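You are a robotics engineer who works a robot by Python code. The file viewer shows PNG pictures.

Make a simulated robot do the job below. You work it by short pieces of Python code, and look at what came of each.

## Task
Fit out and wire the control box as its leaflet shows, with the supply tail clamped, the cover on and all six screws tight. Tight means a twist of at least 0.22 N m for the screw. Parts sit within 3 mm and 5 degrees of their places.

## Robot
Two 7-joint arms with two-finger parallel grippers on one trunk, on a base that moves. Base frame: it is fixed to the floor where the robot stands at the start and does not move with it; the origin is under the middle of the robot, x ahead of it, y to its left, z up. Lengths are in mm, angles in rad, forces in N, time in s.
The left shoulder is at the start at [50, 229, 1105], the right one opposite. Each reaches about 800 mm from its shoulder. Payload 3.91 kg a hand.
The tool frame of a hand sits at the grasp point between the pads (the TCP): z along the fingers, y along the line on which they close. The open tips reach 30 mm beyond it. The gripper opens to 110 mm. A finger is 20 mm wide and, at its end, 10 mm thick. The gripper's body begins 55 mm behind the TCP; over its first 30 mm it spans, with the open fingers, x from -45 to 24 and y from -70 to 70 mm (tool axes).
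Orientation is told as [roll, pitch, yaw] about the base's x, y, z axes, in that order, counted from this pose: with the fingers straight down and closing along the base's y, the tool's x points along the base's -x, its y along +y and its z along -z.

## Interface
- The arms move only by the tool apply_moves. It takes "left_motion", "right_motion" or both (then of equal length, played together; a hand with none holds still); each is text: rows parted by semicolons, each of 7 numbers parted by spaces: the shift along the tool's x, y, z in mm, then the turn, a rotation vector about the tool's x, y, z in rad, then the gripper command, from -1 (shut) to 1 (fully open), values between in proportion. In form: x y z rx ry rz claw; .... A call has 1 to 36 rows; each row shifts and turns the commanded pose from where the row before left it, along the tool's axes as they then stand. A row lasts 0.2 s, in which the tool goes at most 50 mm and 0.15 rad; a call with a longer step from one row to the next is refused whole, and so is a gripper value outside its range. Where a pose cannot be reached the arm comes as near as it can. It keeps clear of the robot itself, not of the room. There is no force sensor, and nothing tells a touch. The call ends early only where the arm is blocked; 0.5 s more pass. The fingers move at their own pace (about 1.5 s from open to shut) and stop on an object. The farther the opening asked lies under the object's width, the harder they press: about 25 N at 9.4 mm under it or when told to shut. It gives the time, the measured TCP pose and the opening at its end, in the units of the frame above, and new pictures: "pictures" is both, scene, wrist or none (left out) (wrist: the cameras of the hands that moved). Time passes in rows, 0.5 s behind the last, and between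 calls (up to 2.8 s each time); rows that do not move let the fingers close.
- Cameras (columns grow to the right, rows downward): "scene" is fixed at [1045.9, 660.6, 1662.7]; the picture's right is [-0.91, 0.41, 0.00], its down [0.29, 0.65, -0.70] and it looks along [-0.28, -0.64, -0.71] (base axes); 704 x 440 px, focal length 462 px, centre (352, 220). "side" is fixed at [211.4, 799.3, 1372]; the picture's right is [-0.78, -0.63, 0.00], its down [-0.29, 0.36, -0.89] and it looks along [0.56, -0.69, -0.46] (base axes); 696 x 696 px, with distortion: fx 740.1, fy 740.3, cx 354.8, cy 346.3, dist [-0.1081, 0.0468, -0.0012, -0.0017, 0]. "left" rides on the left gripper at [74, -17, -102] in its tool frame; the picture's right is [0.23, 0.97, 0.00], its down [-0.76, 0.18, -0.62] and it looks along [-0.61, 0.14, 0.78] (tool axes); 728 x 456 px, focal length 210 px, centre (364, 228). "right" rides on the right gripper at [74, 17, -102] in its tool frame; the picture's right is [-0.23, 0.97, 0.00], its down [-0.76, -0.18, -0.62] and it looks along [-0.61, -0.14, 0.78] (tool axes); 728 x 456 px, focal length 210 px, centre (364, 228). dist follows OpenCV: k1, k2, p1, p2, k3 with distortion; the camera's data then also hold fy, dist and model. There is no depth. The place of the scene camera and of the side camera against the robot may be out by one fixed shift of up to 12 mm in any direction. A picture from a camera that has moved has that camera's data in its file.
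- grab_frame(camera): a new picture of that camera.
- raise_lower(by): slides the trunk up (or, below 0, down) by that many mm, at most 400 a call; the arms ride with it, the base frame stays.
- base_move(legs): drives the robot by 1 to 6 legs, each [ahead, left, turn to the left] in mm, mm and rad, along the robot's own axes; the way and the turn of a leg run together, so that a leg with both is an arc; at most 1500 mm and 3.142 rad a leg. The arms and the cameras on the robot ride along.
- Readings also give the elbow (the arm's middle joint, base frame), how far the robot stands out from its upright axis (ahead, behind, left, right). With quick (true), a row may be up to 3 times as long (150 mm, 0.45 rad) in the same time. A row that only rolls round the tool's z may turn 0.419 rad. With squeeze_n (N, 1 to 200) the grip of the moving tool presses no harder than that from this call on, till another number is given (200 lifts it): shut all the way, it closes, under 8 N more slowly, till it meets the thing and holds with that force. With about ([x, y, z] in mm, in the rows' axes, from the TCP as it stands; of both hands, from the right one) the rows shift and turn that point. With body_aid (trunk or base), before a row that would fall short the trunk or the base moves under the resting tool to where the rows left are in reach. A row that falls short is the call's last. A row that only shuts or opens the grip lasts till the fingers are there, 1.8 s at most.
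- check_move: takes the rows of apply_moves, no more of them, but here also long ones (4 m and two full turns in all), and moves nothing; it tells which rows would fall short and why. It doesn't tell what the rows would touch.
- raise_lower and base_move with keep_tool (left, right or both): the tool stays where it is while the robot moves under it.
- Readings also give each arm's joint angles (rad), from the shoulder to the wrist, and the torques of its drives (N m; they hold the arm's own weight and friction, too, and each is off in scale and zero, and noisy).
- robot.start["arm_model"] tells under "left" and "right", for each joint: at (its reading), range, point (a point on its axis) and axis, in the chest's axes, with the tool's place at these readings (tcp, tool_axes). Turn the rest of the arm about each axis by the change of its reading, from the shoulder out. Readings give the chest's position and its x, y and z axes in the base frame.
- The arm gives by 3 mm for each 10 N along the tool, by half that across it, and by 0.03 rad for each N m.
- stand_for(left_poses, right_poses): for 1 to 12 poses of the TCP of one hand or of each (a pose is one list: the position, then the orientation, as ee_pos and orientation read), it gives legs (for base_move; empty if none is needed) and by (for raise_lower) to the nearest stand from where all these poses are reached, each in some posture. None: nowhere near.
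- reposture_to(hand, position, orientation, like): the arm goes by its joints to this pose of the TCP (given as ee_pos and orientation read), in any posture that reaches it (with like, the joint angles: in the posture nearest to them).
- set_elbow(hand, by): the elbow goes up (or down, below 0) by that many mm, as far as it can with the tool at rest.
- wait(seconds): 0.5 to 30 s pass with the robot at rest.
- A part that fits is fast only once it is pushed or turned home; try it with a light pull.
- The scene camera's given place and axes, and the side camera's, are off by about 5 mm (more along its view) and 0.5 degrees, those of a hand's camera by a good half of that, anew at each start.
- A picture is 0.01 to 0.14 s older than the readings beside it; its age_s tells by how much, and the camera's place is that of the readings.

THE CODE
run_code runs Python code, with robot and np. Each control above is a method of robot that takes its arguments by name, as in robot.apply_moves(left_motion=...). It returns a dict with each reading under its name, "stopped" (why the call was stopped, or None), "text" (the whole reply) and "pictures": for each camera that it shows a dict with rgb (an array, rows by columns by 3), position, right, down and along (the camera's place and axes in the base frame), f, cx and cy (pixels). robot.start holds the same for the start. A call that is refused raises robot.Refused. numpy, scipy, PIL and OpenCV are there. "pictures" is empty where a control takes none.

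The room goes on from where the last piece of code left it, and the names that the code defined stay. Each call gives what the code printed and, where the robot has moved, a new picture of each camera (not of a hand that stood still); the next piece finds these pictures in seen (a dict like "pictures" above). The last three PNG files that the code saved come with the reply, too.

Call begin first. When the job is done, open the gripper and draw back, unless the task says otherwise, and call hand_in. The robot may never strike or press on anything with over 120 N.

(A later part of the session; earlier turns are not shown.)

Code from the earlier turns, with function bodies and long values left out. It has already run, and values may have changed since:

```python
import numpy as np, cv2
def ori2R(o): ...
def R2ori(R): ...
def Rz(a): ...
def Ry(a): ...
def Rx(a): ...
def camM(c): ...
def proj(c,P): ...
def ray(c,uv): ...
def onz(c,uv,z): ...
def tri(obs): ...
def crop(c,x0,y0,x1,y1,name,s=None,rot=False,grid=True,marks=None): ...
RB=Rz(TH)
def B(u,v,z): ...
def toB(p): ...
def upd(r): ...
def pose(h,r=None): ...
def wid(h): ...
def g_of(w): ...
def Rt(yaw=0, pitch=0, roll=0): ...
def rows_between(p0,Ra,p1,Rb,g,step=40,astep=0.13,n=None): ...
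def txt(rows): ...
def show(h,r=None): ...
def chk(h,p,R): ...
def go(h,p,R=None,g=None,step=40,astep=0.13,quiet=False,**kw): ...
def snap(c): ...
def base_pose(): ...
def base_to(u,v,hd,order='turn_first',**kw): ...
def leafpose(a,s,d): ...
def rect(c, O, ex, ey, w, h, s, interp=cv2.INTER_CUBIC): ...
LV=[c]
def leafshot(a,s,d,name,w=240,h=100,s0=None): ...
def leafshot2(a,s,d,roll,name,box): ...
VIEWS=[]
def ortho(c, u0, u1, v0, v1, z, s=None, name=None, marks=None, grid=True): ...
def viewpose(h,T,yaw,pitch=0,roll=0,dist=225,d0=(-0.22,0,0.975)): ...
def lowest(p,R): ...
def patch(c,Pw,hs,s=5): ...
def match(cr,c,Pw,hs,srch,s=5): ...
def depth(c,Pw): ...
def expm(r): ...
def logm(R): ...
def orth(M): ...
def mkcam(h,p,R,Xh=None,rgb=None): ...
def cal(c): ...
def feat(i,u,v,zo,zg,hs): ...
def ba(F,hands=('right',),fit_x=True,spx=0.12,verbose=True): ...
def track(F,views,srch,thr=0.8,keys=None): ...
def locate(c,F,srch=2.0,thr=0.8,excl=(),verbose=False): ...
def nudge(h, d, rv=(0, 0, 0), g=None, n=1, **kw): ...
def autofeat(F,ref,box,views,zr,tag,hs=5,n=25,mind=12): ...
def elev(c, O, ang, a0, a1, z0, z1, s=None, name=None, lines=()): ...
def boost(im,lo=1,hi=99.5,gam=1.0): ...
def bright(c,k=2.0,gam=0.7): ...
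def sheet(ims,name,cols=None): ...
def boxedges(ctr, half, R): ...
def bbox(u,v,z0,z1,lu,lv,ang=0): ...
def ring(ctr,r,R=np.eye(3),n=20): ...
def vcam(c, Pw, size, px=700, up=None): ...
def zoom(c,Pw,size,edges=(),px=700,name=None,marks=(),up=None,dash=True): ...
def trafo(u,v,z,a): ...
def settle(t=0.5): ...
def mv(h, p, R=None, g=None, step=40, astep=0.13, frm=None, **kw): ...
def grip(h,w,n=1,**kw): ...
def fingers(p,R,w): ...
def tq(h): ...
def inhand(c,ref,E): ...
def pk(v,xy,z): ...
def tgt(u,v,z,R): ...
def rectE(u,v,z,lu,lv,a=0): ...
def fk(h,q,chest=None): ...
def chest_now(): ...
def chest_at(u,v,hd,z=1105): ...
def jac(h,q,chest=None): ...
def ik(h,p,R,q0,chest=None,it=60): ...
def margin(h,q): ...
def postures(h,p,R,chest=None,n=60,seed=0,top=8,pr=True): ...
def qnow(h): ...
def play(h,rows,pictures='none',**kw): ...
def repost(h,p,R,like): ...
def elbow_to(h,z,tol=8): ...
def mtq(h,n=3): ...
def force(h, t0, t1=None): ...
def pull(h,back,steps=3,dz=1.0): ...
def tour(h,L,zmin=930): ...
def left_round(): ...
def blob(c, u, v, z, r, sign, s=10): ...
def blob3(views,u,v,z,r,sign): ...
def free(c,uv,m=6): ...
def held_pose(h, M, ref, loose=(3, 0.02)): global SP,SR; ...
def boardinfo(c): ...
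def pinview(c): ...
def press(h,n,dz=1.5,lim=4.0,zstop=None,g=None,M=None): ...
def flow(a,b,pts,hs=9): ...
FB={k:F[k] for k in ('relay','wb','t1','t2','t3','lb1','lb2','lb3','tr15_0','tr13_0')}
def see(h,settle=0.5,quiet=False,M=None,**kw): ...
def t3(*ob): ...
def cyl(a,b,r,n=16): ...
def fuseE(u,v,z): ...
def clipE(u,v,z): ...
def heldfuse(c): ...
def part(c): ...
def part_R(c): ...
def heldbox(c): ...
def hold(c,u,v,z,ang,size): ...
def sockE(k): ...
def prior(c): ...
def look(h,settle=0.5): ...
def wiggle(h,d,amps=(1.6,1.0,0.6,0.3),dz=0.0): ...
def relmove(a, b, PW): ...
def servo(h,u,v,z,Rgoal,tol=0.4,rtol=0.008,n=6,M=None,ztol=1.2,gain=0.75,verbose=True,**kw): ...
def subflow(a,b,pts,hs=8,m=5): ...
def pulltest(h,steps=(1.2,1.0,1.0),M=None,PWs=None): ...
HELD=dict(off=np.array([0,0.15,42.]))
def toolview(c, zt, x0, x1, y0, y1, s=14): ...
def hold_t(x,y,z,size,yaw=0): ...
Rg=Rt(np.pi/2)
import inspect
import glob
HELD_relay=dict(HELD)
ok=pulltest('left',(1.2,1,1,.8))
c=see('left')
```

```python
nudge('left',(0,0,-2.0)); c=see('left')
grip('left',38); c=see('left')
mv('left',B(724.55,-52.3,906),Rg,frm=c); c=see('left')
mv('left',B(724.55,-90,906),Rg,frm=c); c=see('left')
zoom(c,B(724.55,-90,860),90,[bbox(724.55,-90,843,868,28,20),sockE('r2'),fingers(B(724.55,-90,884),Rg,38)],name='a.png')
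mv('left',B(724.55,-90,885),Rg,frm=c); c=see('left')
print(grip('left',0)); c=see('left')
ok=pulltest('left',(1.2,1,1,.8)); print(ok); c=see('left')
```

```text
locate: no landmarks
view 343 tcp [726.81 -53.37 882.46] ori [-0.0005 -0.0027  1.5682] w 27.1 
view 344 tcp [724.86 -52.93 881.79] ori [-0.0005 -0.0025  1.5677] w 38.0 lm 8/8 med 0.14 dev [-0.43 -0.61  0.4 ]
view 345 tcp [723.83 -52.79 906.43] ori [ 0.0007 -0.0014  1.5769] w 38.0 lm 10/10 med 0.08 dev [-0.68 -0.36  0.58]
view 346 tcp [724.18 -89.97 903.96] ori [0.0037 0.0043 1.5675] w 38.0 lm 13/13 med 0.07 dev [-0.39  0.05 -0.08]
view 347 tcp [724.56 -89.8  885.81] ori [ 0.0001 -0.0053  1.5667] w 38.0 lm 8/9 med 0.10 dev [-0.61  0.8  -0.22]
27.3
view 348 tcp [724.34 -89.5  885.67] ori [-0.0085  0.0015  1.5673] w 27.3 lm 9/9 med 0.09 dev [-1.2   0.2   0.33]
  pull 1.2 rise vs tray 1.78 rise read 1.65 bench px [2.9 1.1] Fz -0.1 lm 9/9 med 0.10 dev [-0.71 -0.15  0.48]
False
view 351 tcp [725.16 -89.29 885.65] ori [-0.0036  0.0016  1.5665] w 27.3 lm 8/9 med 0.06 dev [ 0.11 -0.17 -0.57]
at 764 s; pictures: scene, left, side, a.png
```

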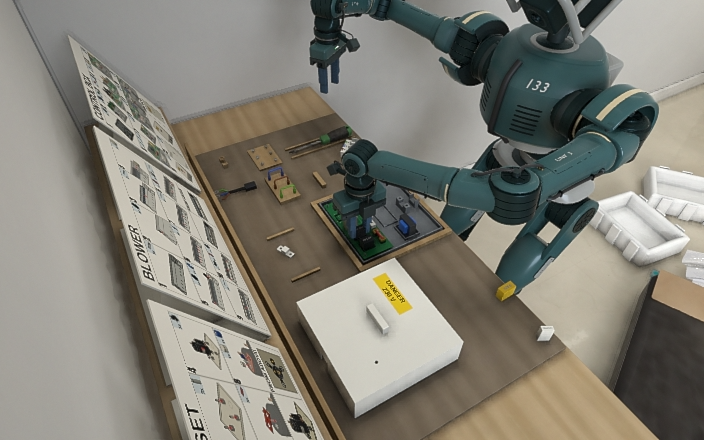

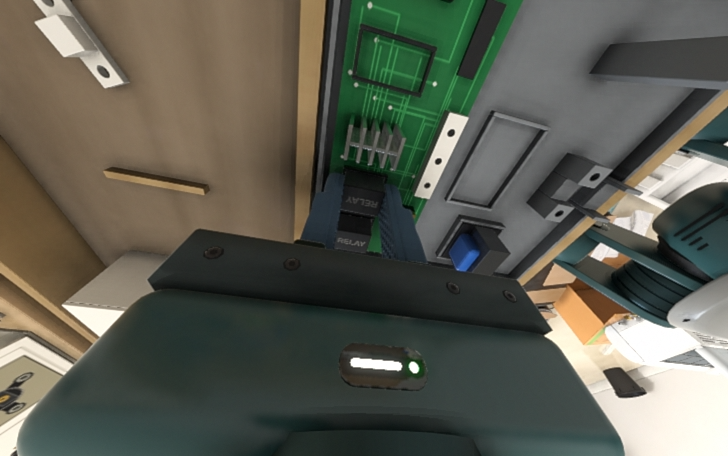

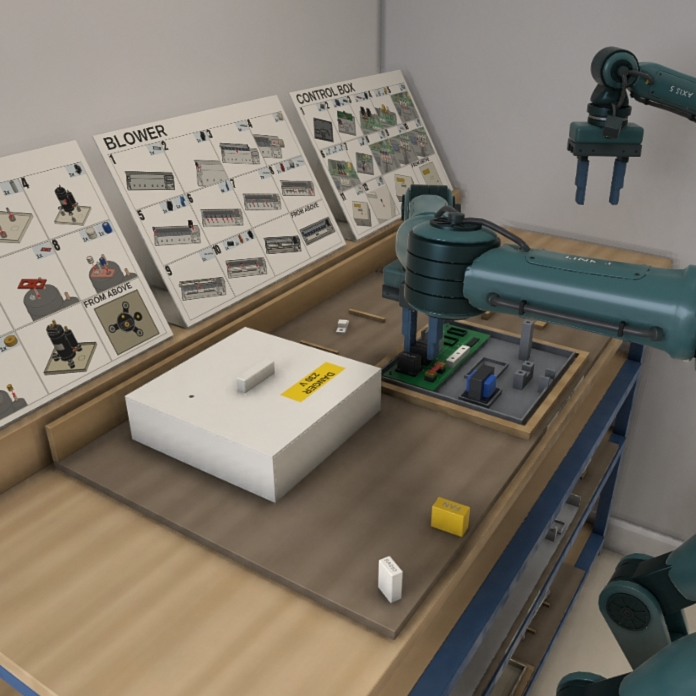

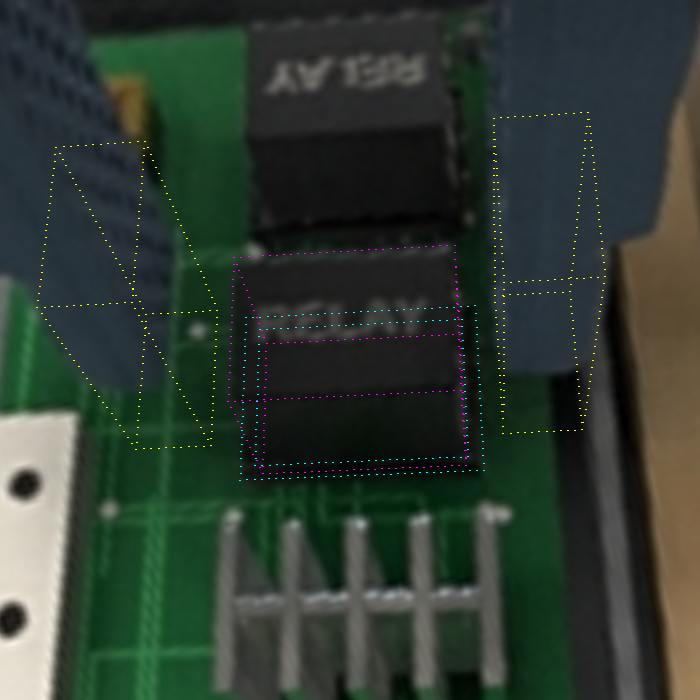

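```python
nudge('left',(0,0,-1.5)); settle()
grip('left',38); c=see('left')
mv('left',B(724.55,-90,915),Rg,frm=c); c=see('left')
print(toB(FB['relay']['P']), FB['relay'].get('obs',{}).keys())
import os,time
fs=sorted(glob.glob('*.png'),key=os.path.getmtime)
print(os.getcwd()); print(fs)
print([ (v['id'],v['hand'],toB(v['tcp']).round(0).tolist(),R2ori(RB.T@v['R']).round(2).tolist()) for v in VIEWS[:12]])
```

```text
view 352 tcp [726.49 -88.85 884.55] ori [-0.0038  0.0016  1.5676] w 38.1 lm 9/9 med 0.08 dev [-1.09  0.1   0.22]
view 353 tcp [723.39 -90.27 915.59] ori [ 0.0007 -0.0021  1.5763] w 38.1 lm 15/15 med 0.06 dev [-0.94 -0.29  1.04]
[ 660.63046534 -291.4264763   856.07940345] dict_keys([2, 4, 6, 7, 8, 9, 10, 11, 13, 55, 58, 63])
/workdir/runs/start0
['c.png', 'b.png', 'a.png']
[(0, 'right', [951.0, -480.0, 976.0], [0.0, -0.15, 0.0]), (1, 'right', [841.0, -450.0, 965.0], [0.0, 0.0, 0.0]), (2, 'right', [719.0, -451.0, 964.0], [-0.0, 0.0, 0.0]), (3, 'right', [610.0, -419.0, 968.0], [0.0, -0.0, 0.29]), (4, 'right', [631.0, -356.0, 965.0], [-0.0, 0.0, 0.7]), (5, 'right', [658.0, -377.0, 963.0], [0.0, 0.3, 0.0]), (6, 'right', [611.0, -389.0, 967.0], [0.0, 0.0, -0.6]), (7, 'right', [583.0, -345.0, 968.0], [-0.0, -0.1, -2.8]), (8, 'right', [611.0, -230.0, 969.0], [0.0, 0.0, 2.88]), (9, 'right', [569.0, -237.0, 976.0], [0.3, 0.0, -2.1]), (10, 'right', [655.0, -256.0, 977.0], [-0.3, -0.1, -1.4]), (11, 'right', [647.0, -180.0, 959.0], [-0.01, -0.0, -0.7])]
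at 768 s; pictures: scene, left, side
```

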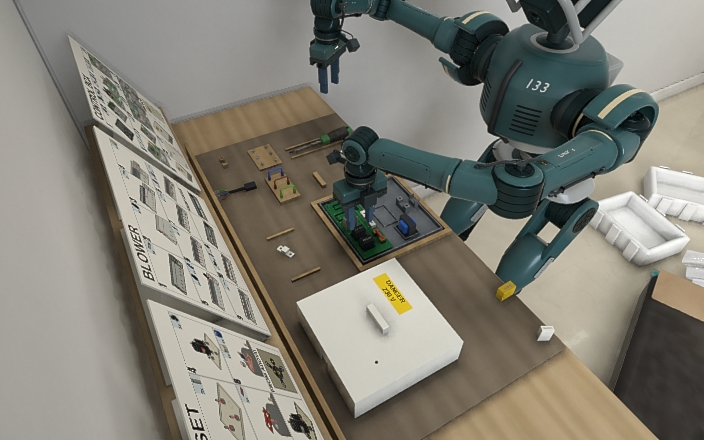

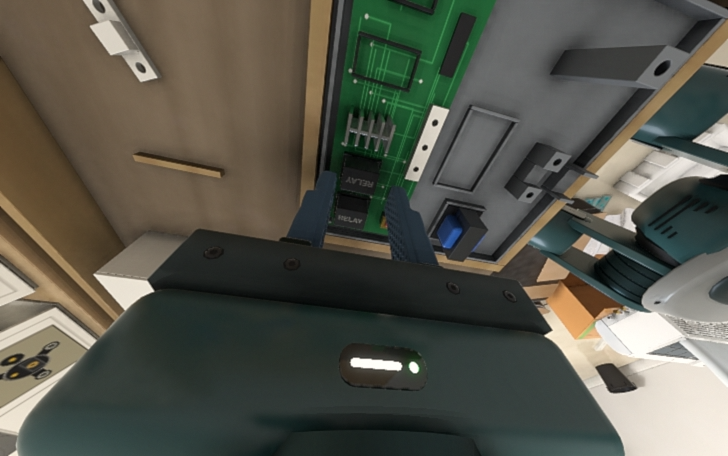

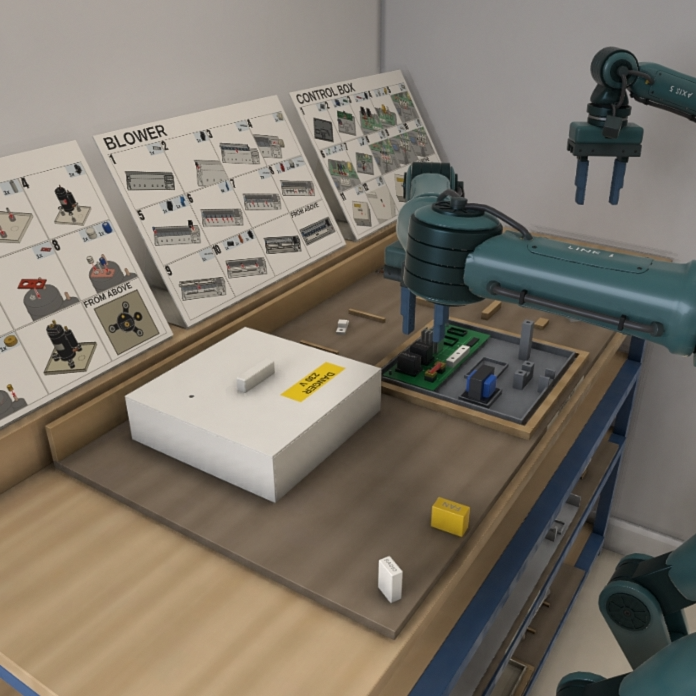

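```python
for k,v_ in list(globals().items()):
    if isinstance(v_,dict) and 'rgb' in v_ and 'position' in v_:
        print(k, toB(v_['position']).round(0), toB(v_['along']).round(2), v_.get('id'))
    if isinstance(v_,list) and len(v_) and isinstance(v_[0],dict) and 'rgb' in v_[0] and k!='VIEWS':
        print('list',k,len(v_),[toB(x['position']).round(0).tolist() for x in v_][:8])
mv('left',B(700,-75,935),Rg,frm=c); c1=see('left')
mv('left',B(715,-70,935),Rt(0.3),frm=c1); c2=see('left')
mv('left',B(690,-60,935),Rt(-0.5),frm=c2); c3=see('left')
sheet([ortho(bright(x),700,750,-110,-32,868,s=9) for x in (c1,c2,c3)],'a.png',cols=2)
```

```text
S [1109.  547. 1663.] [-0.35 -0.61 -0.71] None
D [ 294.  773. 1372.] [ 0.48 -0.75 -0.46] None
c [ 739. -163. 1018.] [-0.15  0.61 -0.78] 353
list LV 7 [[818.0, -515.0, 1106.0], [947.0, -425.0, 1149.0], [950.0, -541.0, 1152.0], [920.0, -657.0, 1087.0], [920.0, -557.0, 1087.0], [916.0, -452.0, 1077.0], [872.0, -481.0, 1009.0]]
c0 [  70.  -23. -103.] [-0.59  0.21  0.78] None
last [ 554. -104. 1053.] [ 0.61 -0.14 -0.78] 24
cA [ 912. -436. 1054.] [ 0.03 -0.63 -0.78] 25
cB [ 826. -509. 1036.] [ 0.61 -0.14 -0.78] 26
cC [ 876. -509. 1049.] [ 0.61 -0.14 -0.78] 27
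cD [ 883. -454. 1047.] [ 0.61 -0.14 -0.78] 28
cE [ 951. -379. 1047.] [-0.05 -0.63 -0.78] 29
c1 [642.  44. 974.] [-0.48  0.39 -0.78] 296
c2 [642.  44. 974.] [-0.48  0.39 -0.78] 297
c3 [ 932. -399. 1007.] [-0.15 -0.91 -0.39] 110
L0 [ 410.   36. 1229.] [ 0.62  0.08 -0.78] None
ch [583. 223. 976.] [ 0.6   0.14 -0.78] 75
craw [ 581.  222. 1076.] [ 0.61  0.14 -0.78] 75
list Vv 4 [[794.0, -496.0, 933.0], [862.0, -503.0, 999.0], [927.0, -488.0, 1006.0], [927.0, -401.0, 940.0]]
ca [ 626. -276. 1029.] [ 0.61 -0.14 -0.78] 151
cb [ 640.   43. 1004.] [-0.48  0.4  -0.78] 295
cb2 [596. -45. 996.] [ 0.84 -0.14 -0.52] 143
cpre [629.  21. 977.] [-0.14 -0.61 -0.78] 260
cc [642.  44. 974.] [-0.48  0.39 -0.78] 297
view 354 tcp [700.8  -74.37 935.87] ori [ 0.0019 -0.0016  1.5676] w 38.1 lm 17/17 med 0.09 dev [-1.32 -0.74 -0.48]
view 355 tcp [714.26 -71.04 934.61] ori [-0.0001 -0.0013  0.3017] w 38.1 lm 20/22 med 0.09 dev [-0.79 -0.09  0.31]
view 356 tcp [690.3  -60.7  935.01] ori [ 0.0007  0.0037 -0.5006] w 38.1 lm 16/18 med 0.17 dev [-0.52 -1.01  0.14]
at 774 s; pictures: scene, left, side, a.png
```

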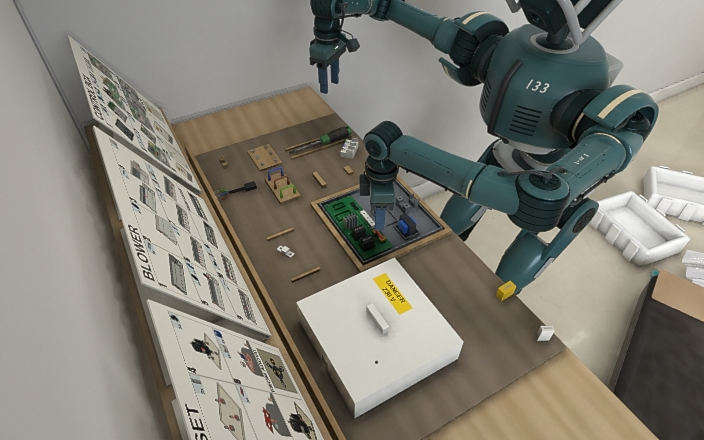

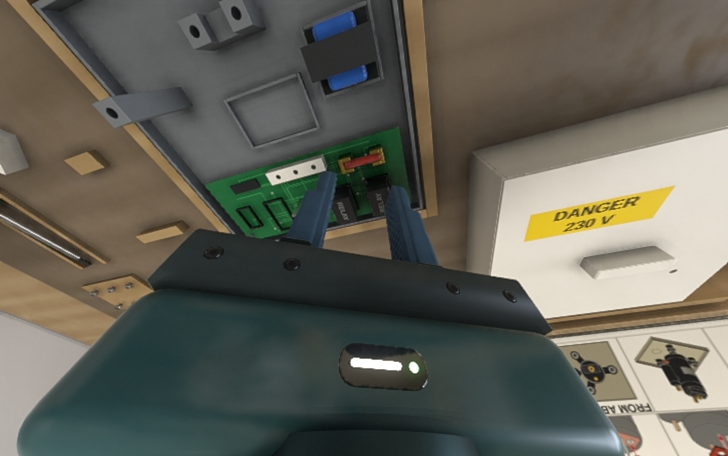

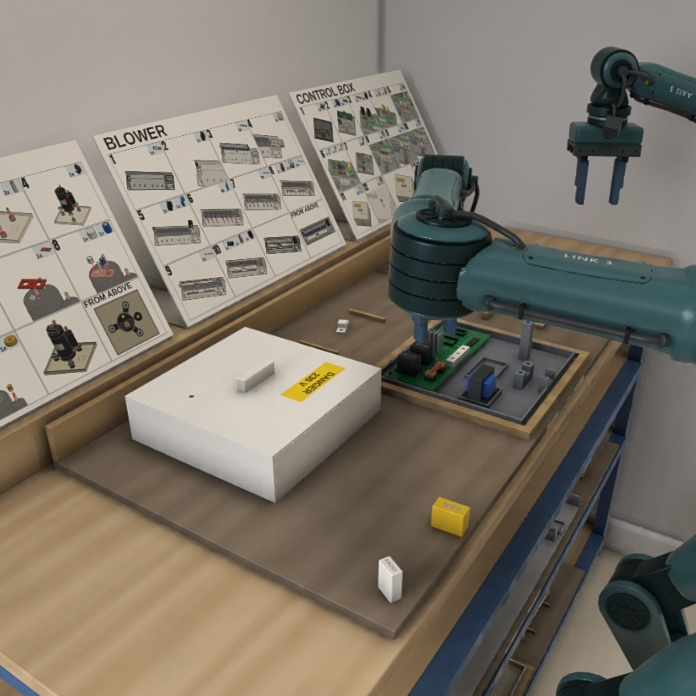

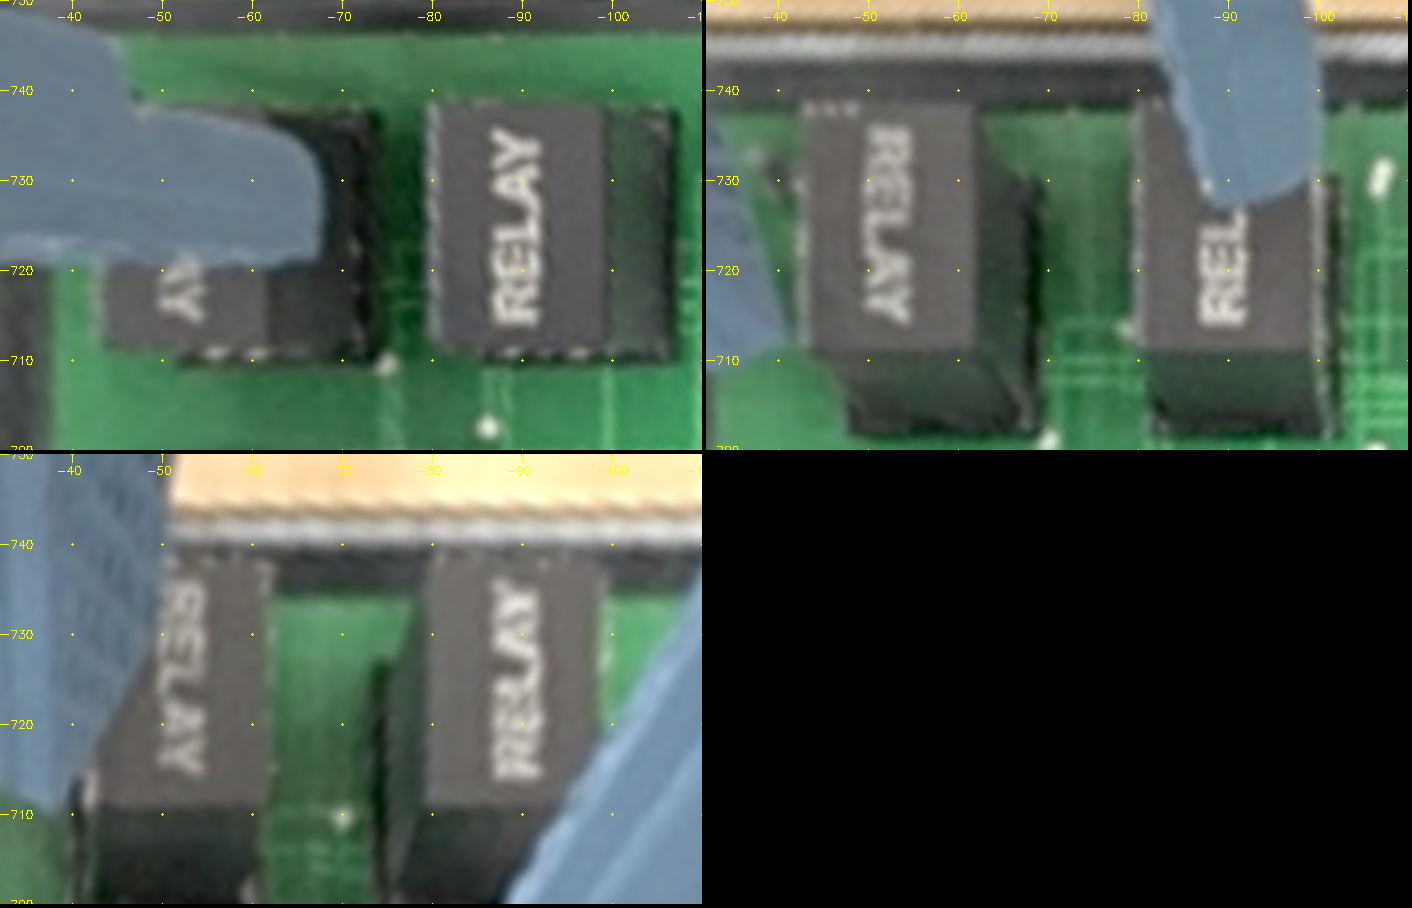

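```python
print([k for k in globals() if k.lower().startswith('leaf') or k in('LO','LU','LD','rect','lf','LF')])
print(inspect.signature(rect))
sheet([cv2.resize(x['rgb'][::-1,::-1],None,fx=1,fy=1) for x in LV[:6]],'a.png',cols=2)
```

```text
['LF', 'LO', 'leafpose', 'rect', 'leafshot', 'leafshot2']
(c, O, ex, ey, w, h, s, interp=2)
at 774 s; pictures: a.png
```

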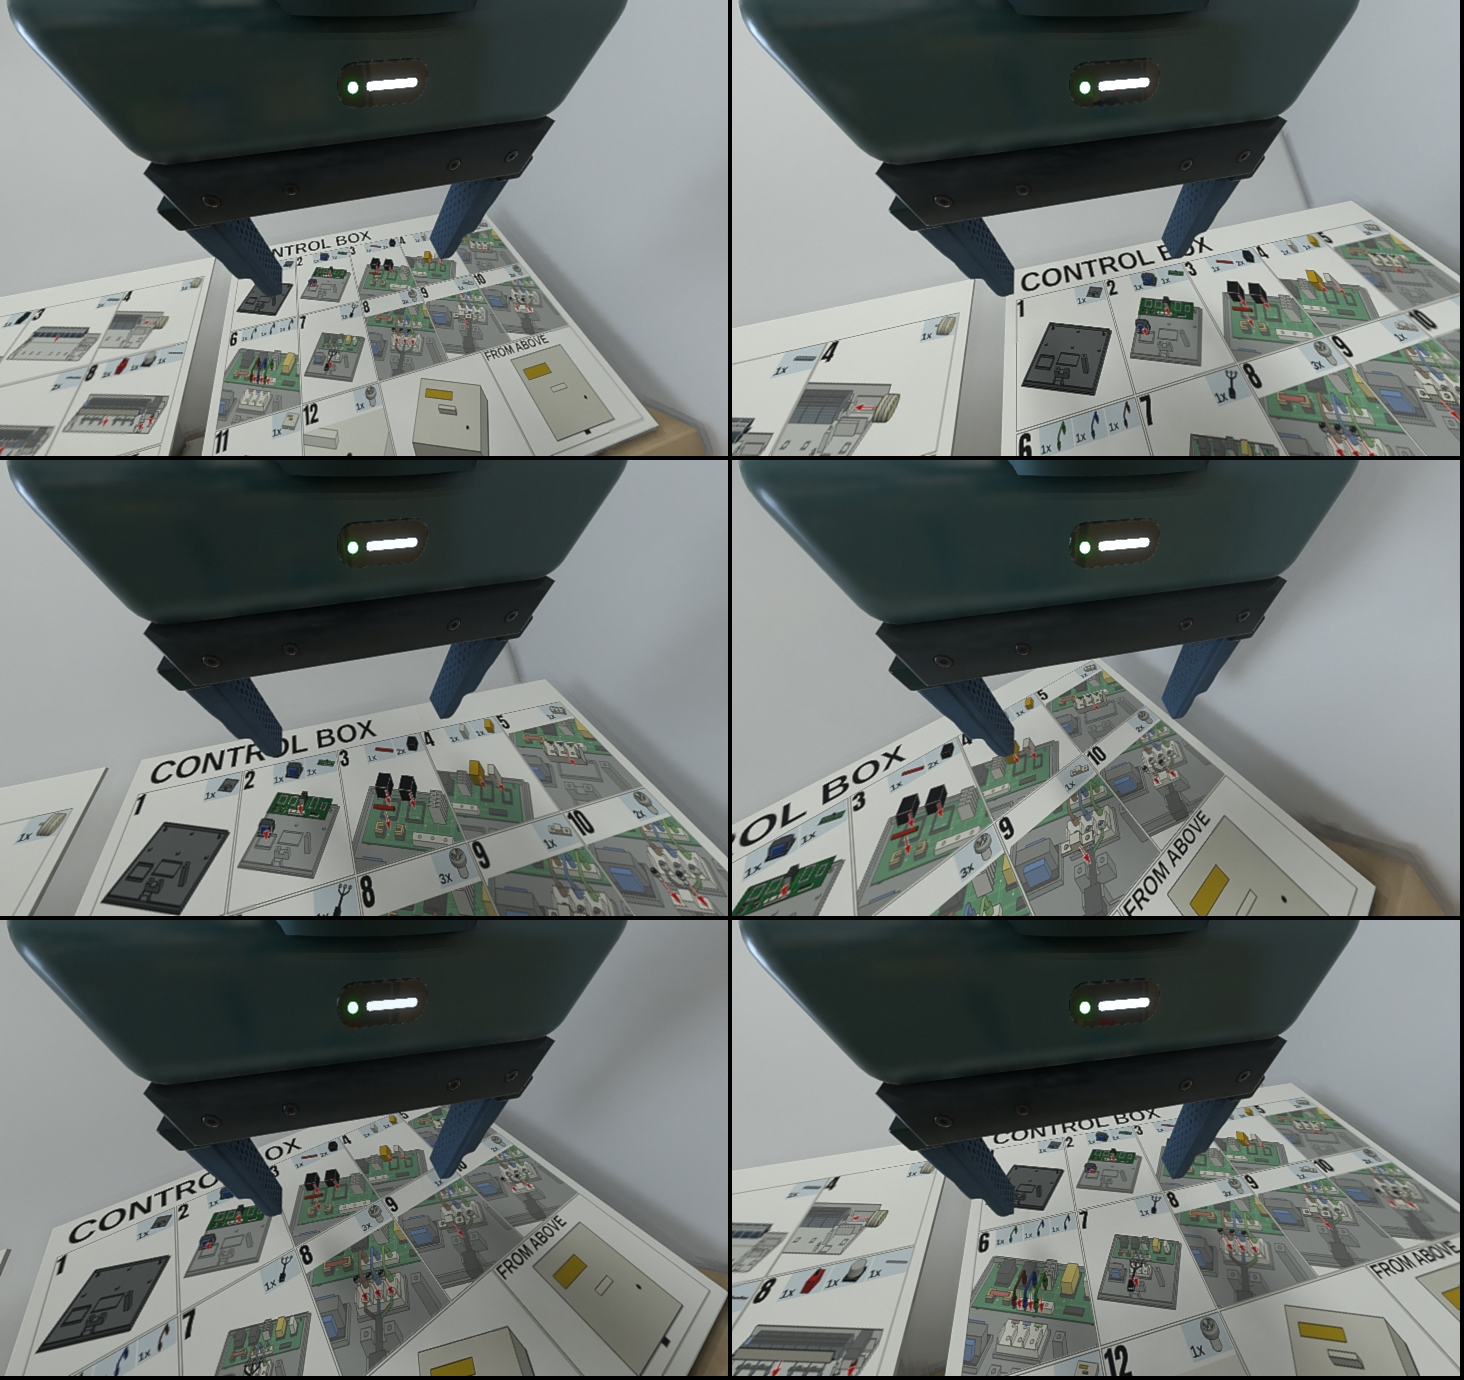

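```python
def lz(i,x0,y0,x1,y1,s):
    im=LV[i]['rgb'][::-1,::-1][y0:y1,x0:x1]
    return cv2.resize(im,None,fx=s,fy=s,interpolation=cv2.INTER_CUBIC)
sheet([lz(2,330,260,620,410,5),lz(3,100,230,520,450,3.4)],'a.png',cols=1)
sheet([lz(5,230,290,680,456,3.2),lz(4,270,260,600,456,4.2)],'b.png',cols=1)
```

```text
at 774 s; pictures: a.png, b.png
```

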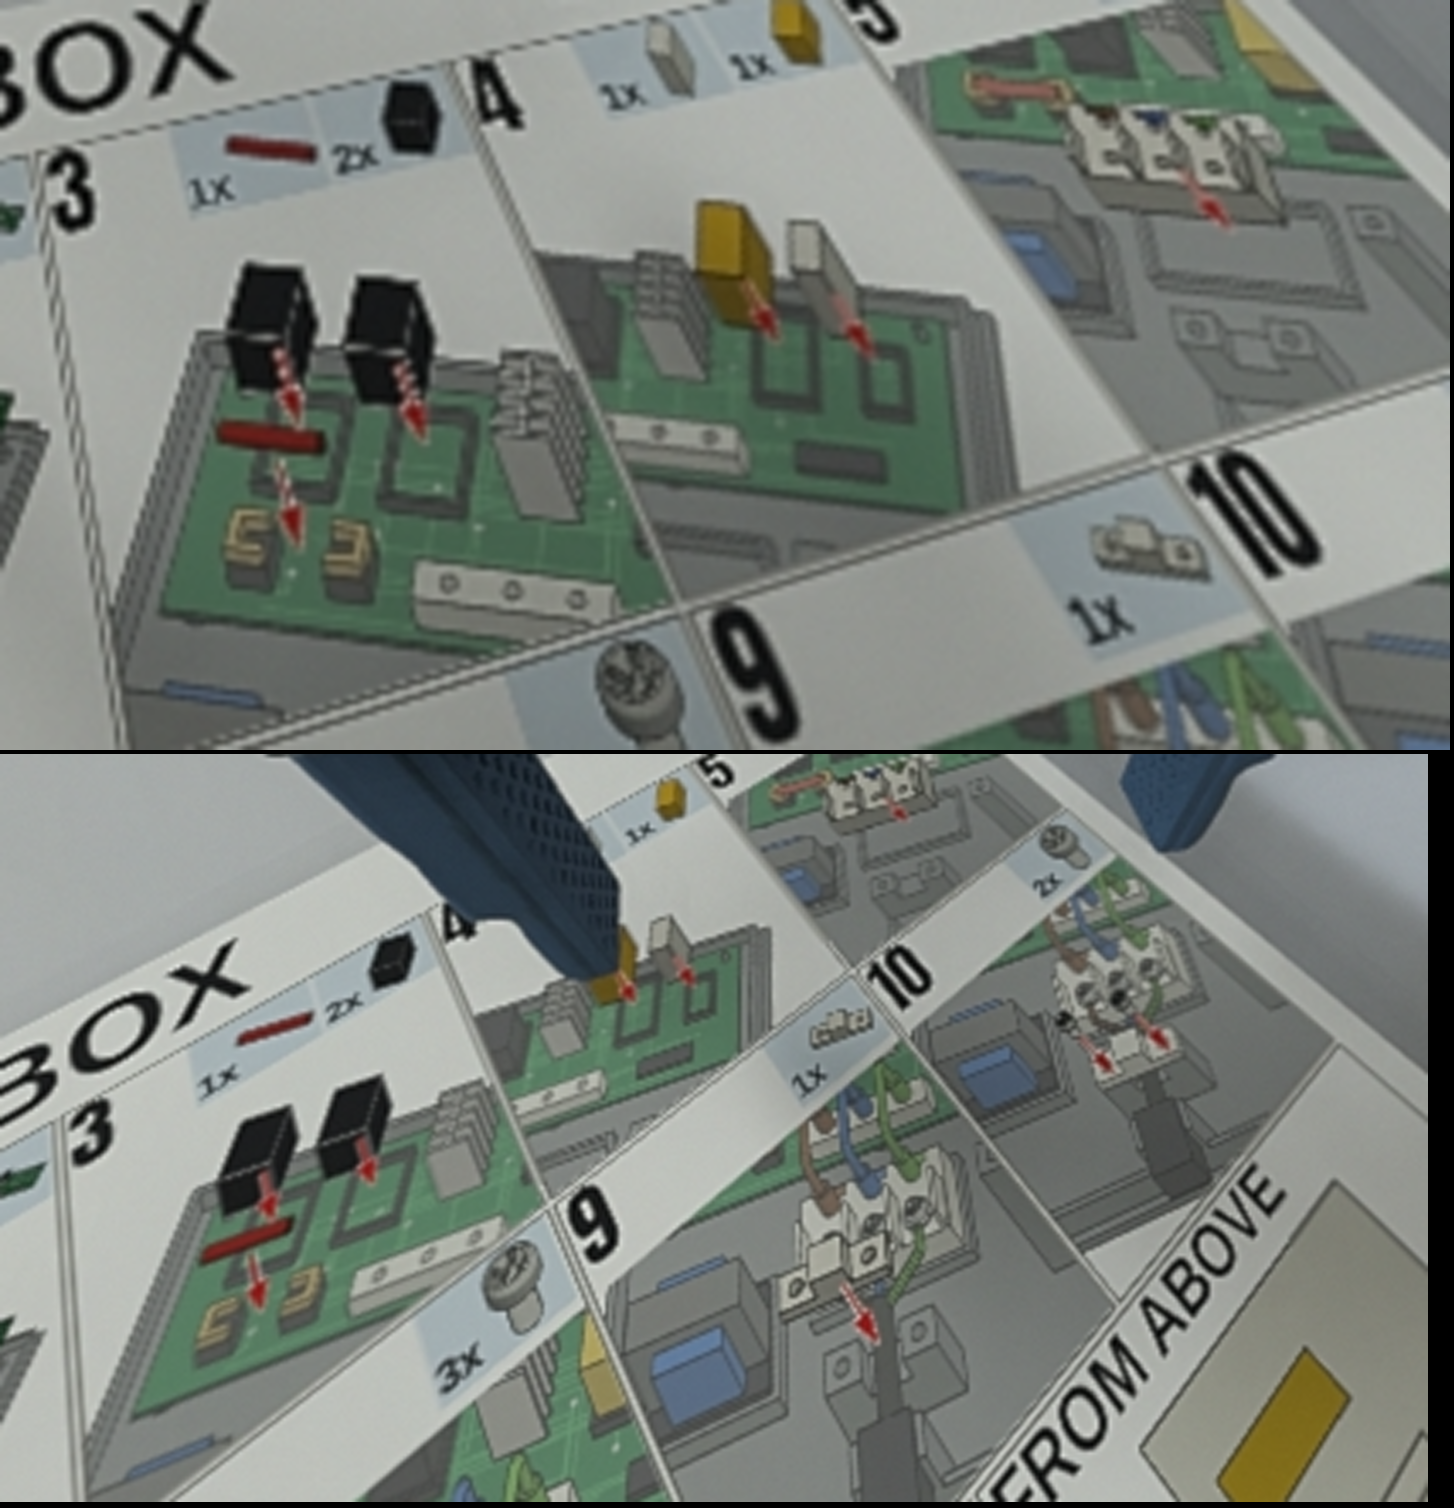

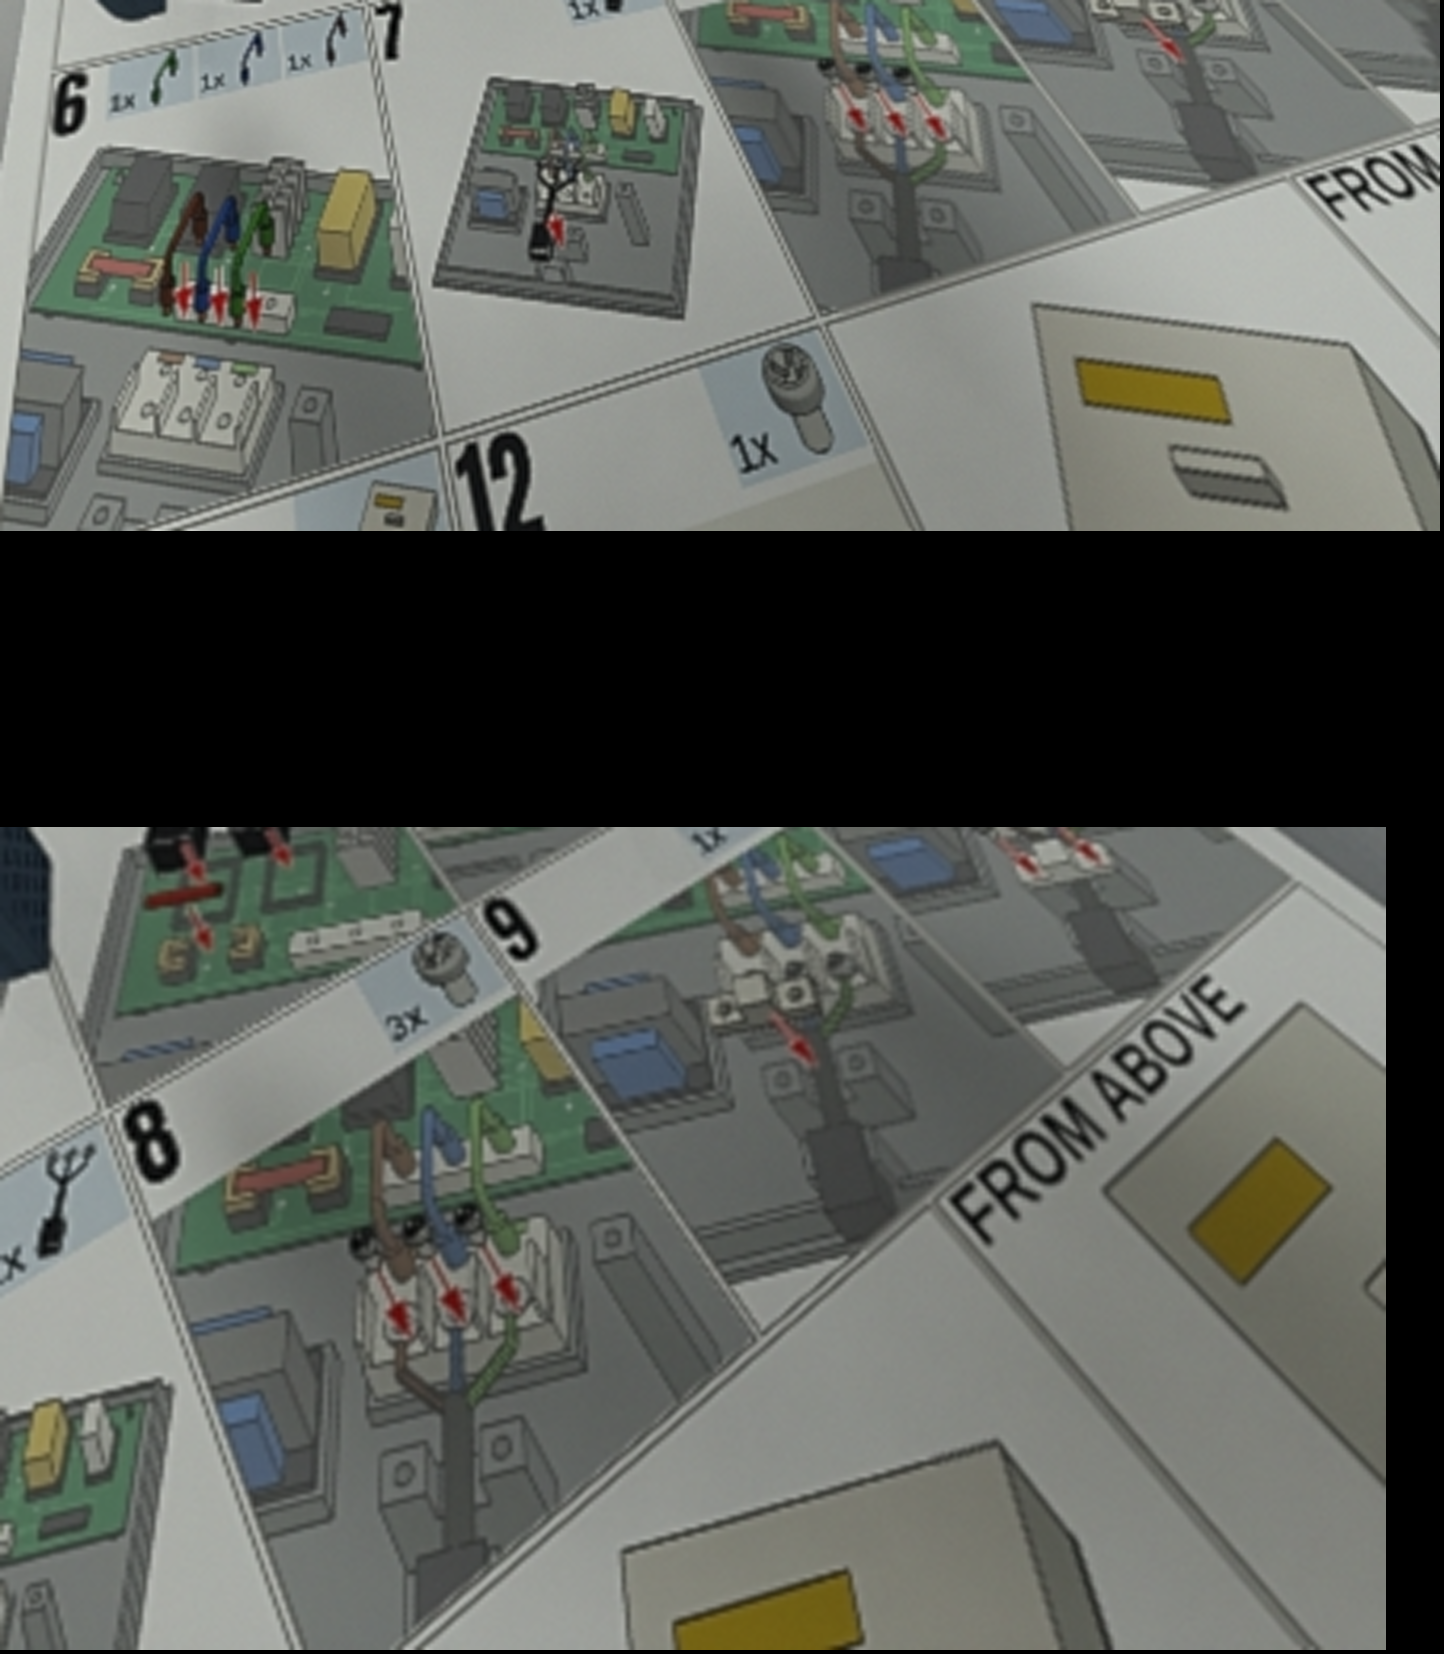

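```python
for i in range(255,305):
    x=cal(i); print(i,x['hand'],toB(x['tcp']).round(1),'raw z',round(VIEWS[i]['tcp'][2],1),R2ori(RB.T@x['R']).round(3),x['w'])
```

```text
255 right [612.6 -50.9 876.2] raw z 876.5 [ 0.002  0.    -1.569] 33.3
256 right [612.6 -50.9 876.2] raw z 876.5 [ 0.002  0.    -1.569] 33.3
257 right [612.7 -51.  876. ] raw z 876.5 [ 0.    -0.001 -1.569] 33.3
258 right [612.7 -51.  876.7] raw z 877.6 [-0.002 -0.002 -1.569] 33.3
259 right [612.8 -51.  878.1] raw z 878.7 [-0.002 -0.003 -1.569] 33.3
260 right [613.7 -51.8 874.6] raw z 874.2 [ 0.002 -0.    -1.57 ] 47.6
261 right [613.3 -51.9 914.4] raw z 914.9 [ 0.002  0.001 -1.57 ] 0.0
262 right [613.  -51.  908.4] raw z 908.9 [ 0.     0.001 -1.57 ] 0.0
263 right [613.1 -51.3 906.2] raw z 906.1 [ 0.001  0.001 -1.569] 0.0
264 right [613.3 -50.6 905.8] raw z 906.3 [ 0.001  0.002 -1.571] 0.0
265 right [613.2 -50.5 905.8] raw z 906.3 [ 0.003  0.004 -1.572] 0.0
266 right [613.3 -50.5 905.7] raw z 906.2 [ 0.001  0.    -1.571] 0.0
267 right [613.3 -50.6 905.6] raw z 906.2 [ 0.003  0.001 -1.571] 0.0
268 right [613.2 -50.6 905.6] raw z 906.2 [ 0.005  0.003 -1.571] 0.0
269 right [613.2 -50.6 905.6] raw z 906.2 [ 0.005  0.003 -1.571] 0.0
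270 right [613.2 -50.6 905.6] raw z 906.2 [ 0.005  0.002 -1.571] 0.0
271 right [613.1 -50.6 905.6] raw z 906.2 [ 0.005  0.002 -1.57 ] 0.0
272 right [613.1 -50.5 905.7] raw z 906.2 [ 0.006  0.002 -1.571] 0.0
273 right [613.1 -50.5 905.8] raw z 906.2 [ 0.006  0.002 -1.57 ] 0.0
274 right [611.9 -51.1 911.4] raw z 911.8 [-0.002 -0.004 -1.571] 48.1
275 right [612.6 -51.5 893.4] raw z 893.9 [-0.002 -0.004 -1.57 ] 48.1
276 right [612.5 -51.5 891.4] raw z 891.9 [-0.001 -0.004 -1.57 ] 48.1
277 right [612.5 -51.5 891.4] raw z 891.9 [-0.001 -0.004 -1.57 ] 48.1
278 right [612.3 -52.2 878.4] raw z 878.7 [-0.002 -0.004 -1.571] 48.1
279 right [612.6 -51.3 878.6] raw z 879.2 [-0.002 -0.004 -1.57 ] 48.1
280 right [612.7 -51.3 878.5] raw z 879.2 [-0.002 -0.004 -1.571] 48.1
281 right [613.2 -52.7 878.6] raw z 878.1 [-0.002 -0.004 -1.57 ] 48.1
282 right [611.9 -52.1 878.3] raw z 878.3 [-0.002 -0.004 -1.57 ] 48.1
283 right [612.1 -52.4 878.1] raw z 878.3 [-0.002 -0.004 -1.569] 48.1
284 right [612.4 -52.3 878.1] raw z 878.4 [-0.001 -0.004 -1.57 ] 33.7
285 right [612.4 -52.3 878.1] raw z 878.4 [-0.001 -0.004 -1.57 ] 33.7
286 right [612.4 -52.3 878.1] raw z 878.4 [-0.001 -0.004 -1.57 ] 33.7
287 right [612.5 -52.2 880.4] raw z 880.0 [-0.    -0.004 -1.57 ] 33.7
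288 right [613.1 -52.6 921.7] raw z 922.6 [-0.002 -0.003 -1.571] 47.7
289 left [638.9 105.3 924.3] raw z 923.9 [ 0.004  0.001 -0.003] 43.7
290 left [594.  131.9 926. ] raw z 925.8 [-0.003  0.005  1.574] 43.7
291 left [559.7 214.5 931.5] raw z 930.8 [ 0.005 -0.001  0.3  ] 43.7
292 left [534.6 225.7 929.2] raw z 929.0 [ 0.005 -0.001  1.568] 43.7
293 left [568.8 323.9 931. ] raw z 930.6 [0.001 0.003 0.3  ] 43.7
294 left [545.1 335.3 929.4] raw z 928.3 [-0.002  0.     1.3  ] 43.7
295 left [584.3  91.9 900.9] raw z 899.7 [-0.003  0.001  2.219] 43.7
296 left [585.7  92.4 871.3] raw z 870.5 [-0.004  0.001  2.228] 43.7
297 left [585.7  92.3 871.3] raw z 870.5 [-0.004  0.002  2.228] 27.0
298 left [725.4 -53.8 926.6] raw z 925.3 [0.002 0.    1.568] 26.8
299 left [723.3 -52.7 896.7] raw z 896.8 [ 0.003 -0.001  1.568] 26.8
300 left [726.2 -52.  898.9] raw z 898.0 [ 0.002 -0.001  1.568] 26.8
301 left [724.8 -52.5 898.7] raw z 898.2 [ 0.002 -0.001  1.568] 26.8
302 left [724.8 -52.6 898.7] raw z 898.2 [ 0.002 -0.001  1.568] 26.8
303 left [724.6 -52.7 888.5] raw z 887.5 [ 0.002 -0.002  1.568] 26.8
304 left [724.7 -52.6 888.6] raw z 887.5 [ 0.002 -0.002  1.568] 26.8
at 774 s; pictures: none, as the robot has not moved
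```

```python
for i in range(150,252):
    x=cal(i); print(i,x['hand'][0],toB(x['tcp']).round(1),'raw z',round(VIEWS[i]['tcp'][2],1),R2ori(RB.T@x['R']).round(2),x['w'])
```

```text
150 r [687.3 -51.7 886.1] raw z 885.7 [-0.   -0.5  -1.58] 5.4
151 r [ 698.3 -291.5  926.1] raw z 926.4 [0. 0. 0.] 43.6
152 r [ 660.3 -292.   900.3] raw z 900.9 [-0. -0.  0.] 43.6
153 r [ 661.  -290.5  869. ] raw z 868.5 [-0.   -0.   -0.03] 43.6
154 r [ 661.  -289.9  869.7] raw z 868.6 [-0.   -0.   -0.03] 26.8
155 r [725.3 -90.9 922.8] raw z 923.6 [-0.   -0.01 -1.57] 26.8
156 r [723.6 -91.  895.2] raw z 894.4 [-0.01 -0.01 -1.57] 26.8
157 r [723.9 -90.1 895.3] raw z 895.6 [-0.   -0.01 -1.57] 26.8
158 r [725.2 -90.2 895.4] raw z 894.6 [ 0.   -0.   -1.56] 26.8
159 r [725.3 -90.3 895.5] raw z 894.7 [ 0.   -0.   -1.56] 26.8
160 r [724.4 -89.9 888.3] raw z 888.0 [-0.    0.   -1.57] 26.8
161 r [723.9 -90.8 888.3] raw z 888.2 [ 0.   -0.   -1.57] 26.8
162 r [724.  -90.6 887.8] raw z 888.0 [-0.01 -0.01 -1.57] 26.8
163 r [724.7 -89.2 890.1] raw z 889.7 [-0.   -0.01 -1.57] 26.8
164 r [725.4 -91.  887.1] raw z 886.7 [-0.   -0.01 -1.57] 26.8
165 r [724.9 -90.1 887.5] raw z 888.0 [-0.    0.   -1.56] 26.8
166 r [724.  -91.  888.4] raw z 888.4 [ 0.    0.   -1.56] 26.8
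167 r [725.  -90.7 889. ] raw z 888.5 [-0.   -0.   -1.56] 26.8
168 r [724.6 -90.1 889. ] raw z 888.8 [-0.   -0.   -1.56] 26.8
169 r [724.8 -90.  890.4] raw z 890.8 [ 0.   -0.   -1.56] 26.8
170 r [724.2 -90.2 890.3] raw z 890.4 [ 0.   -0.   -1.56] 26.8
171 r [724.5 -91.8 889.8] raw z 889.8 [ 0.   -0.   -1.56] 26.8
172 r [723.5 -90.4 889.1] raw z 888.3 [ 0.    0.   -1.57] 26.8
173 r [724.9 -90.9 889.3] raw z 890.0 [ 0.    0.   -1.56] 26.8
174 r [725.  -90.9 889.4] raw z 890.0 [ 0.    0.   -1.56] 26.8
175 r [724.9 -90.9 889.4] raw z 890.0 [ 0.    0.   -1.56] 26.8
176 r [725.5 -90.5 889.8] raw z 889.9 [-0.   -0.   -1.56] 26.8
177 r [725.5 -90.1 889.4] raw z 889.6 [-0.   -0.   -1.56] 26.8
178 r [726.6 -91.6 889.4] raw z 889.4 [ 0.    0.   -1.56] 26.8
179 r [726.5 -92.  888.6] raw z 889.4 [ 0.    0.   -1.56] 26.8
180 r [726.4 -92.  888.6] raw z 889.4 [ 0.    0.   -1.56] 26.8
181 r [726.4 -92.  888.6] raw z 889.4 [ 0.    0.   -1.56] 26.8
182 r [726.4 -92.  888.6] raw z 889.4 [ 0.    0.   -1.56] 26.8
183 r [726.4 -92.  888.6] raw z 889.4 [ 0.    0.   -1.56] 26.8
184 r [725.5 -91.5 889.2] raw z 889.4 [ 0.    0.   -1.56] 26.8
185 r [724.7 -90.9 887.3] raw z 886.4 [-0.   -0.   -1.57] 26.8
186 r [725.1 -90.  887.3] raw z 887.8 [-0.   -0.   -1.57] 26.8
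187 r [724.5 -90.9 886.7] raw z 886.0 [ 0.   -0.   -1.57] 26.8
188 r [724.5 -90.9 886.9] raw z 886.0 [ 0.   -0.   -1.57] 26.8
189 r [724.2 -89.4 887.1] raw z 886.7 [-0.   -0.   -1.57] 26.8
190 r [724.7 -90.9 887.1] raw z 887.5 [-0.   -0.   -1.57] 26.8
191 r [724.6 -90.8 887. ] raw z 887.5 [-0.   -0.   -1.57] 26.8
192 r [724.7 -90.8 886. ] raw z 886.5 [-0.   -0.   -1.57] 26.8
193 r [724.5 -90.8 884.6] raw z 884.8 [-0.   -0.   -1.57] 26.8
194 r [724.2 -90.7 883.9] raw z 885.0 [-0.    0.   -1.57] 26.8
195 r [724.1 -90.6 882.9] raw z 883.8 [-0.   -0.   -1.57] 26.8
196 r [724.2 -90.6 881.8] raw z 881.0 [-0.   -0.   -1.57] 26.8
197 r [723.8 -90.8 880.7] raw z 879.7 [ 0.    0.   -1.57] 26.8
198 r [724.2 -90.3 880.8] raw z 879.7 [-0.   -0.   -1.57] 26.8
199 r [724.2 -90.3 880.8] raw z 879.7 [-0.   -0.   -1.57] 26.8
200 r [724.2 -90.3 880.8] raw z 879.7 [-0.   -0.   -1.57] 26.8
201 r [724.1 -90.9 879.9] raw z 879.7 [-0.   -0.   -1.57] 26.8
202 r [724.1 -90.8 882.4] raw z 883.2 [-0.    0.   -1.57] 26.8
203 r [724.1 -90.1 880.7] raw z 880.0 [-0.   -0.   -1.57] 26.8
204 r [724.1 -90.1 880.7] raw z 880.0 [-0.   -0.   -1.57] 26.8
205 r [724.2 -90.  880.8] raw z 880.0 [-0.   -0.   -1.57] 26.8
206 r [724.1 -90.  880.7] raw z 879.9 [ 0.   -0.   -1.57] 26.8
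207 r [724.  -89.9 880.4] raw z 879.9 [ 0.   -0.   -1.57] 26.8
208 r [723.7 -89.9 880.1] raw z 879.8 [ 0.   -0.   -1.57] 26.8
209 r [723.7 -90.  880. ] raw z 879.8 [ 0.    0.   -1.57] 26.8
210 r [723.7 -90.  879.9] raw z 879.7 [ 0.    0.   -1.57] 26.8
211 r [723.7 -89.9 880.1] raw z 879.7 [ 0.    0.   -1.57] 26.8
212 r [724.  -89.8 880.4] raw z 879.6 [ 0.    0.   -1.57] 26.8
213 r [724.5 -90.6 879.9] raw z 880.0 [ 0.    0.   -1.57] 26.8
214 r [725.5 -91.8 880.1] raw z 880.0 [-0.   -0.   -1.57] 26.8
215 r [724.6 -90.4 880.7] raw z 879.9 [-0.   -0.   -1.57] 26.8
216 r [724.6 -90.4 880.7] raw z 879.9 [-0.   -0.   -1.57] 26.8
217 r [724.1 -89.9 881. ] raw z 880.0 [ 0.    0.   -1.57] 26.8
218 r [724.3 -90.  882.2] raw z 882.4 [ 0.    0.   -1.57] 26.8
219 r [724.2 -89.8 880.7] raw z 880.7 [ 0.   -0.   -1.57] 26.8
220 r [724.3 -89.8 880.9] raw z 880.7 [ 0.   -0.   -1.57] 26.8
221 r [724.1 -89.9 880.5] raw z 880.6 [ 0.    0.   -1.57] 26.8
222 r [724.3 -89.8 880.6] raw z 880.5 [ 0.    0.   -1.57] 26.8
223 r [724.3 -89.7 880.7] raw z 880.4 [ 0.    0.   -1.57] 26.8
224 r [724.2 -89.7 880.4] raw z 880.3 [ 0.    0.   -1.57] 26.5
225 r [724.2 -89.6 879.4] raw z 879.3 [ 0.01  0.01 -1.57] 26.9
226 r [724.3 -89.5 879.1] raw z 879.0 [ 0.    0.01 -1.57] 27.0
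227 r [724.3 -89.9 879.1] raw z 879.3 [ 0.    0.01 -1.57] 27.0
228 r [724.5 -90.6 877.4] raw z 878.1 [-0.   -0.   -1.57] 37.7
229 r [724.4 -90.6 877.4] raw z 878.1 [-0.   -0.   -1.57] 32.4
230 r [724.4 -90.6 877.4] raw z 878.2 [-0.   -0.   -1.57] 32.4
231 r [724.7 -89.6 879.7] raw z 880.0 [-0.   -0.   -1.57] 27.0
232 r [724.8 -89.8 881.7] raw z 881.4 [-0.   -0.   -1.57] 37.9
233 r [724.4 -89.9 882. ] raw z 881.5 [-0.   -0.   -1.57] 27.3
234 r [724.4 -89.9 882. ] raw z 881.5 [-0.   -0.   -1.57] 27.3
235 r [724.4 -89.9 882. ] raw z 881.5 [-0.   -0.   -1.57] 27.3
236 r [724.4 -89.9 882. ] raw z 881.6 [-0.   -0.   -1.57] 27.3
237 r [724.3 -90.  882. ] raw z 882.2 [ 0.   -0.   -1.57] 27.3
238 r [724.2 -90.  882.1] raw z 882.7 [ 0.   -0.   -1.57] 26.9
239 r [609.6 -54.8 936.1] raw z 936.7 [-0.   -0.   -1.57] 49.6
240 r [613.2 -52.5 904.7] raw z 905.1 [ 0.    0.   -1.56] 49.6
241 r [613.2 -51.1 877.2] raw z 877.7 [ 0.   -0.   -1.57] 49.6
242 r [612.3 -51.  877.3] raw z 877.3 [ 0.   -0.   -1.57] 33.6
243 r [612.3 -51.  877.3] raw z 877.4 [ 0.   -0.   -1.57] 33.6
244 r [612.2 -50.9 878. ] raw z 879.1 [-0.   -0.   -1.57] 33.6
245 r [612.3 -51.  878. ] raw z 877.8 [-0.   -0.   -1.57] 33.6
246 r [612.8 -51.7 881. ] raw z 880.7 [ 0.   -0.   -1.57] 33.6
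247 r [612.6 -50.9 877.2] raw z 877.0 [ 0.   -0.   -1.57] 33.6
248 r [612.6 -50.8 877.3] raw z 877.0 [ 0.   -0.   -1.57] 33.6
249 r [612.5 -50.8 877.3] raw z 877.0 [ 0.   -0.   -1.57] 33.6
250 r [612.6 -50.8 877.2] raw z 877.0 [ 0.   -0.   -1.57] 33.6
251 r [612.6 -50.9 877.2] raw z 877.0 [ 0.   -0.   -1.57] 33.6
at 774 s; pictures: none, as the robot has not moved
```

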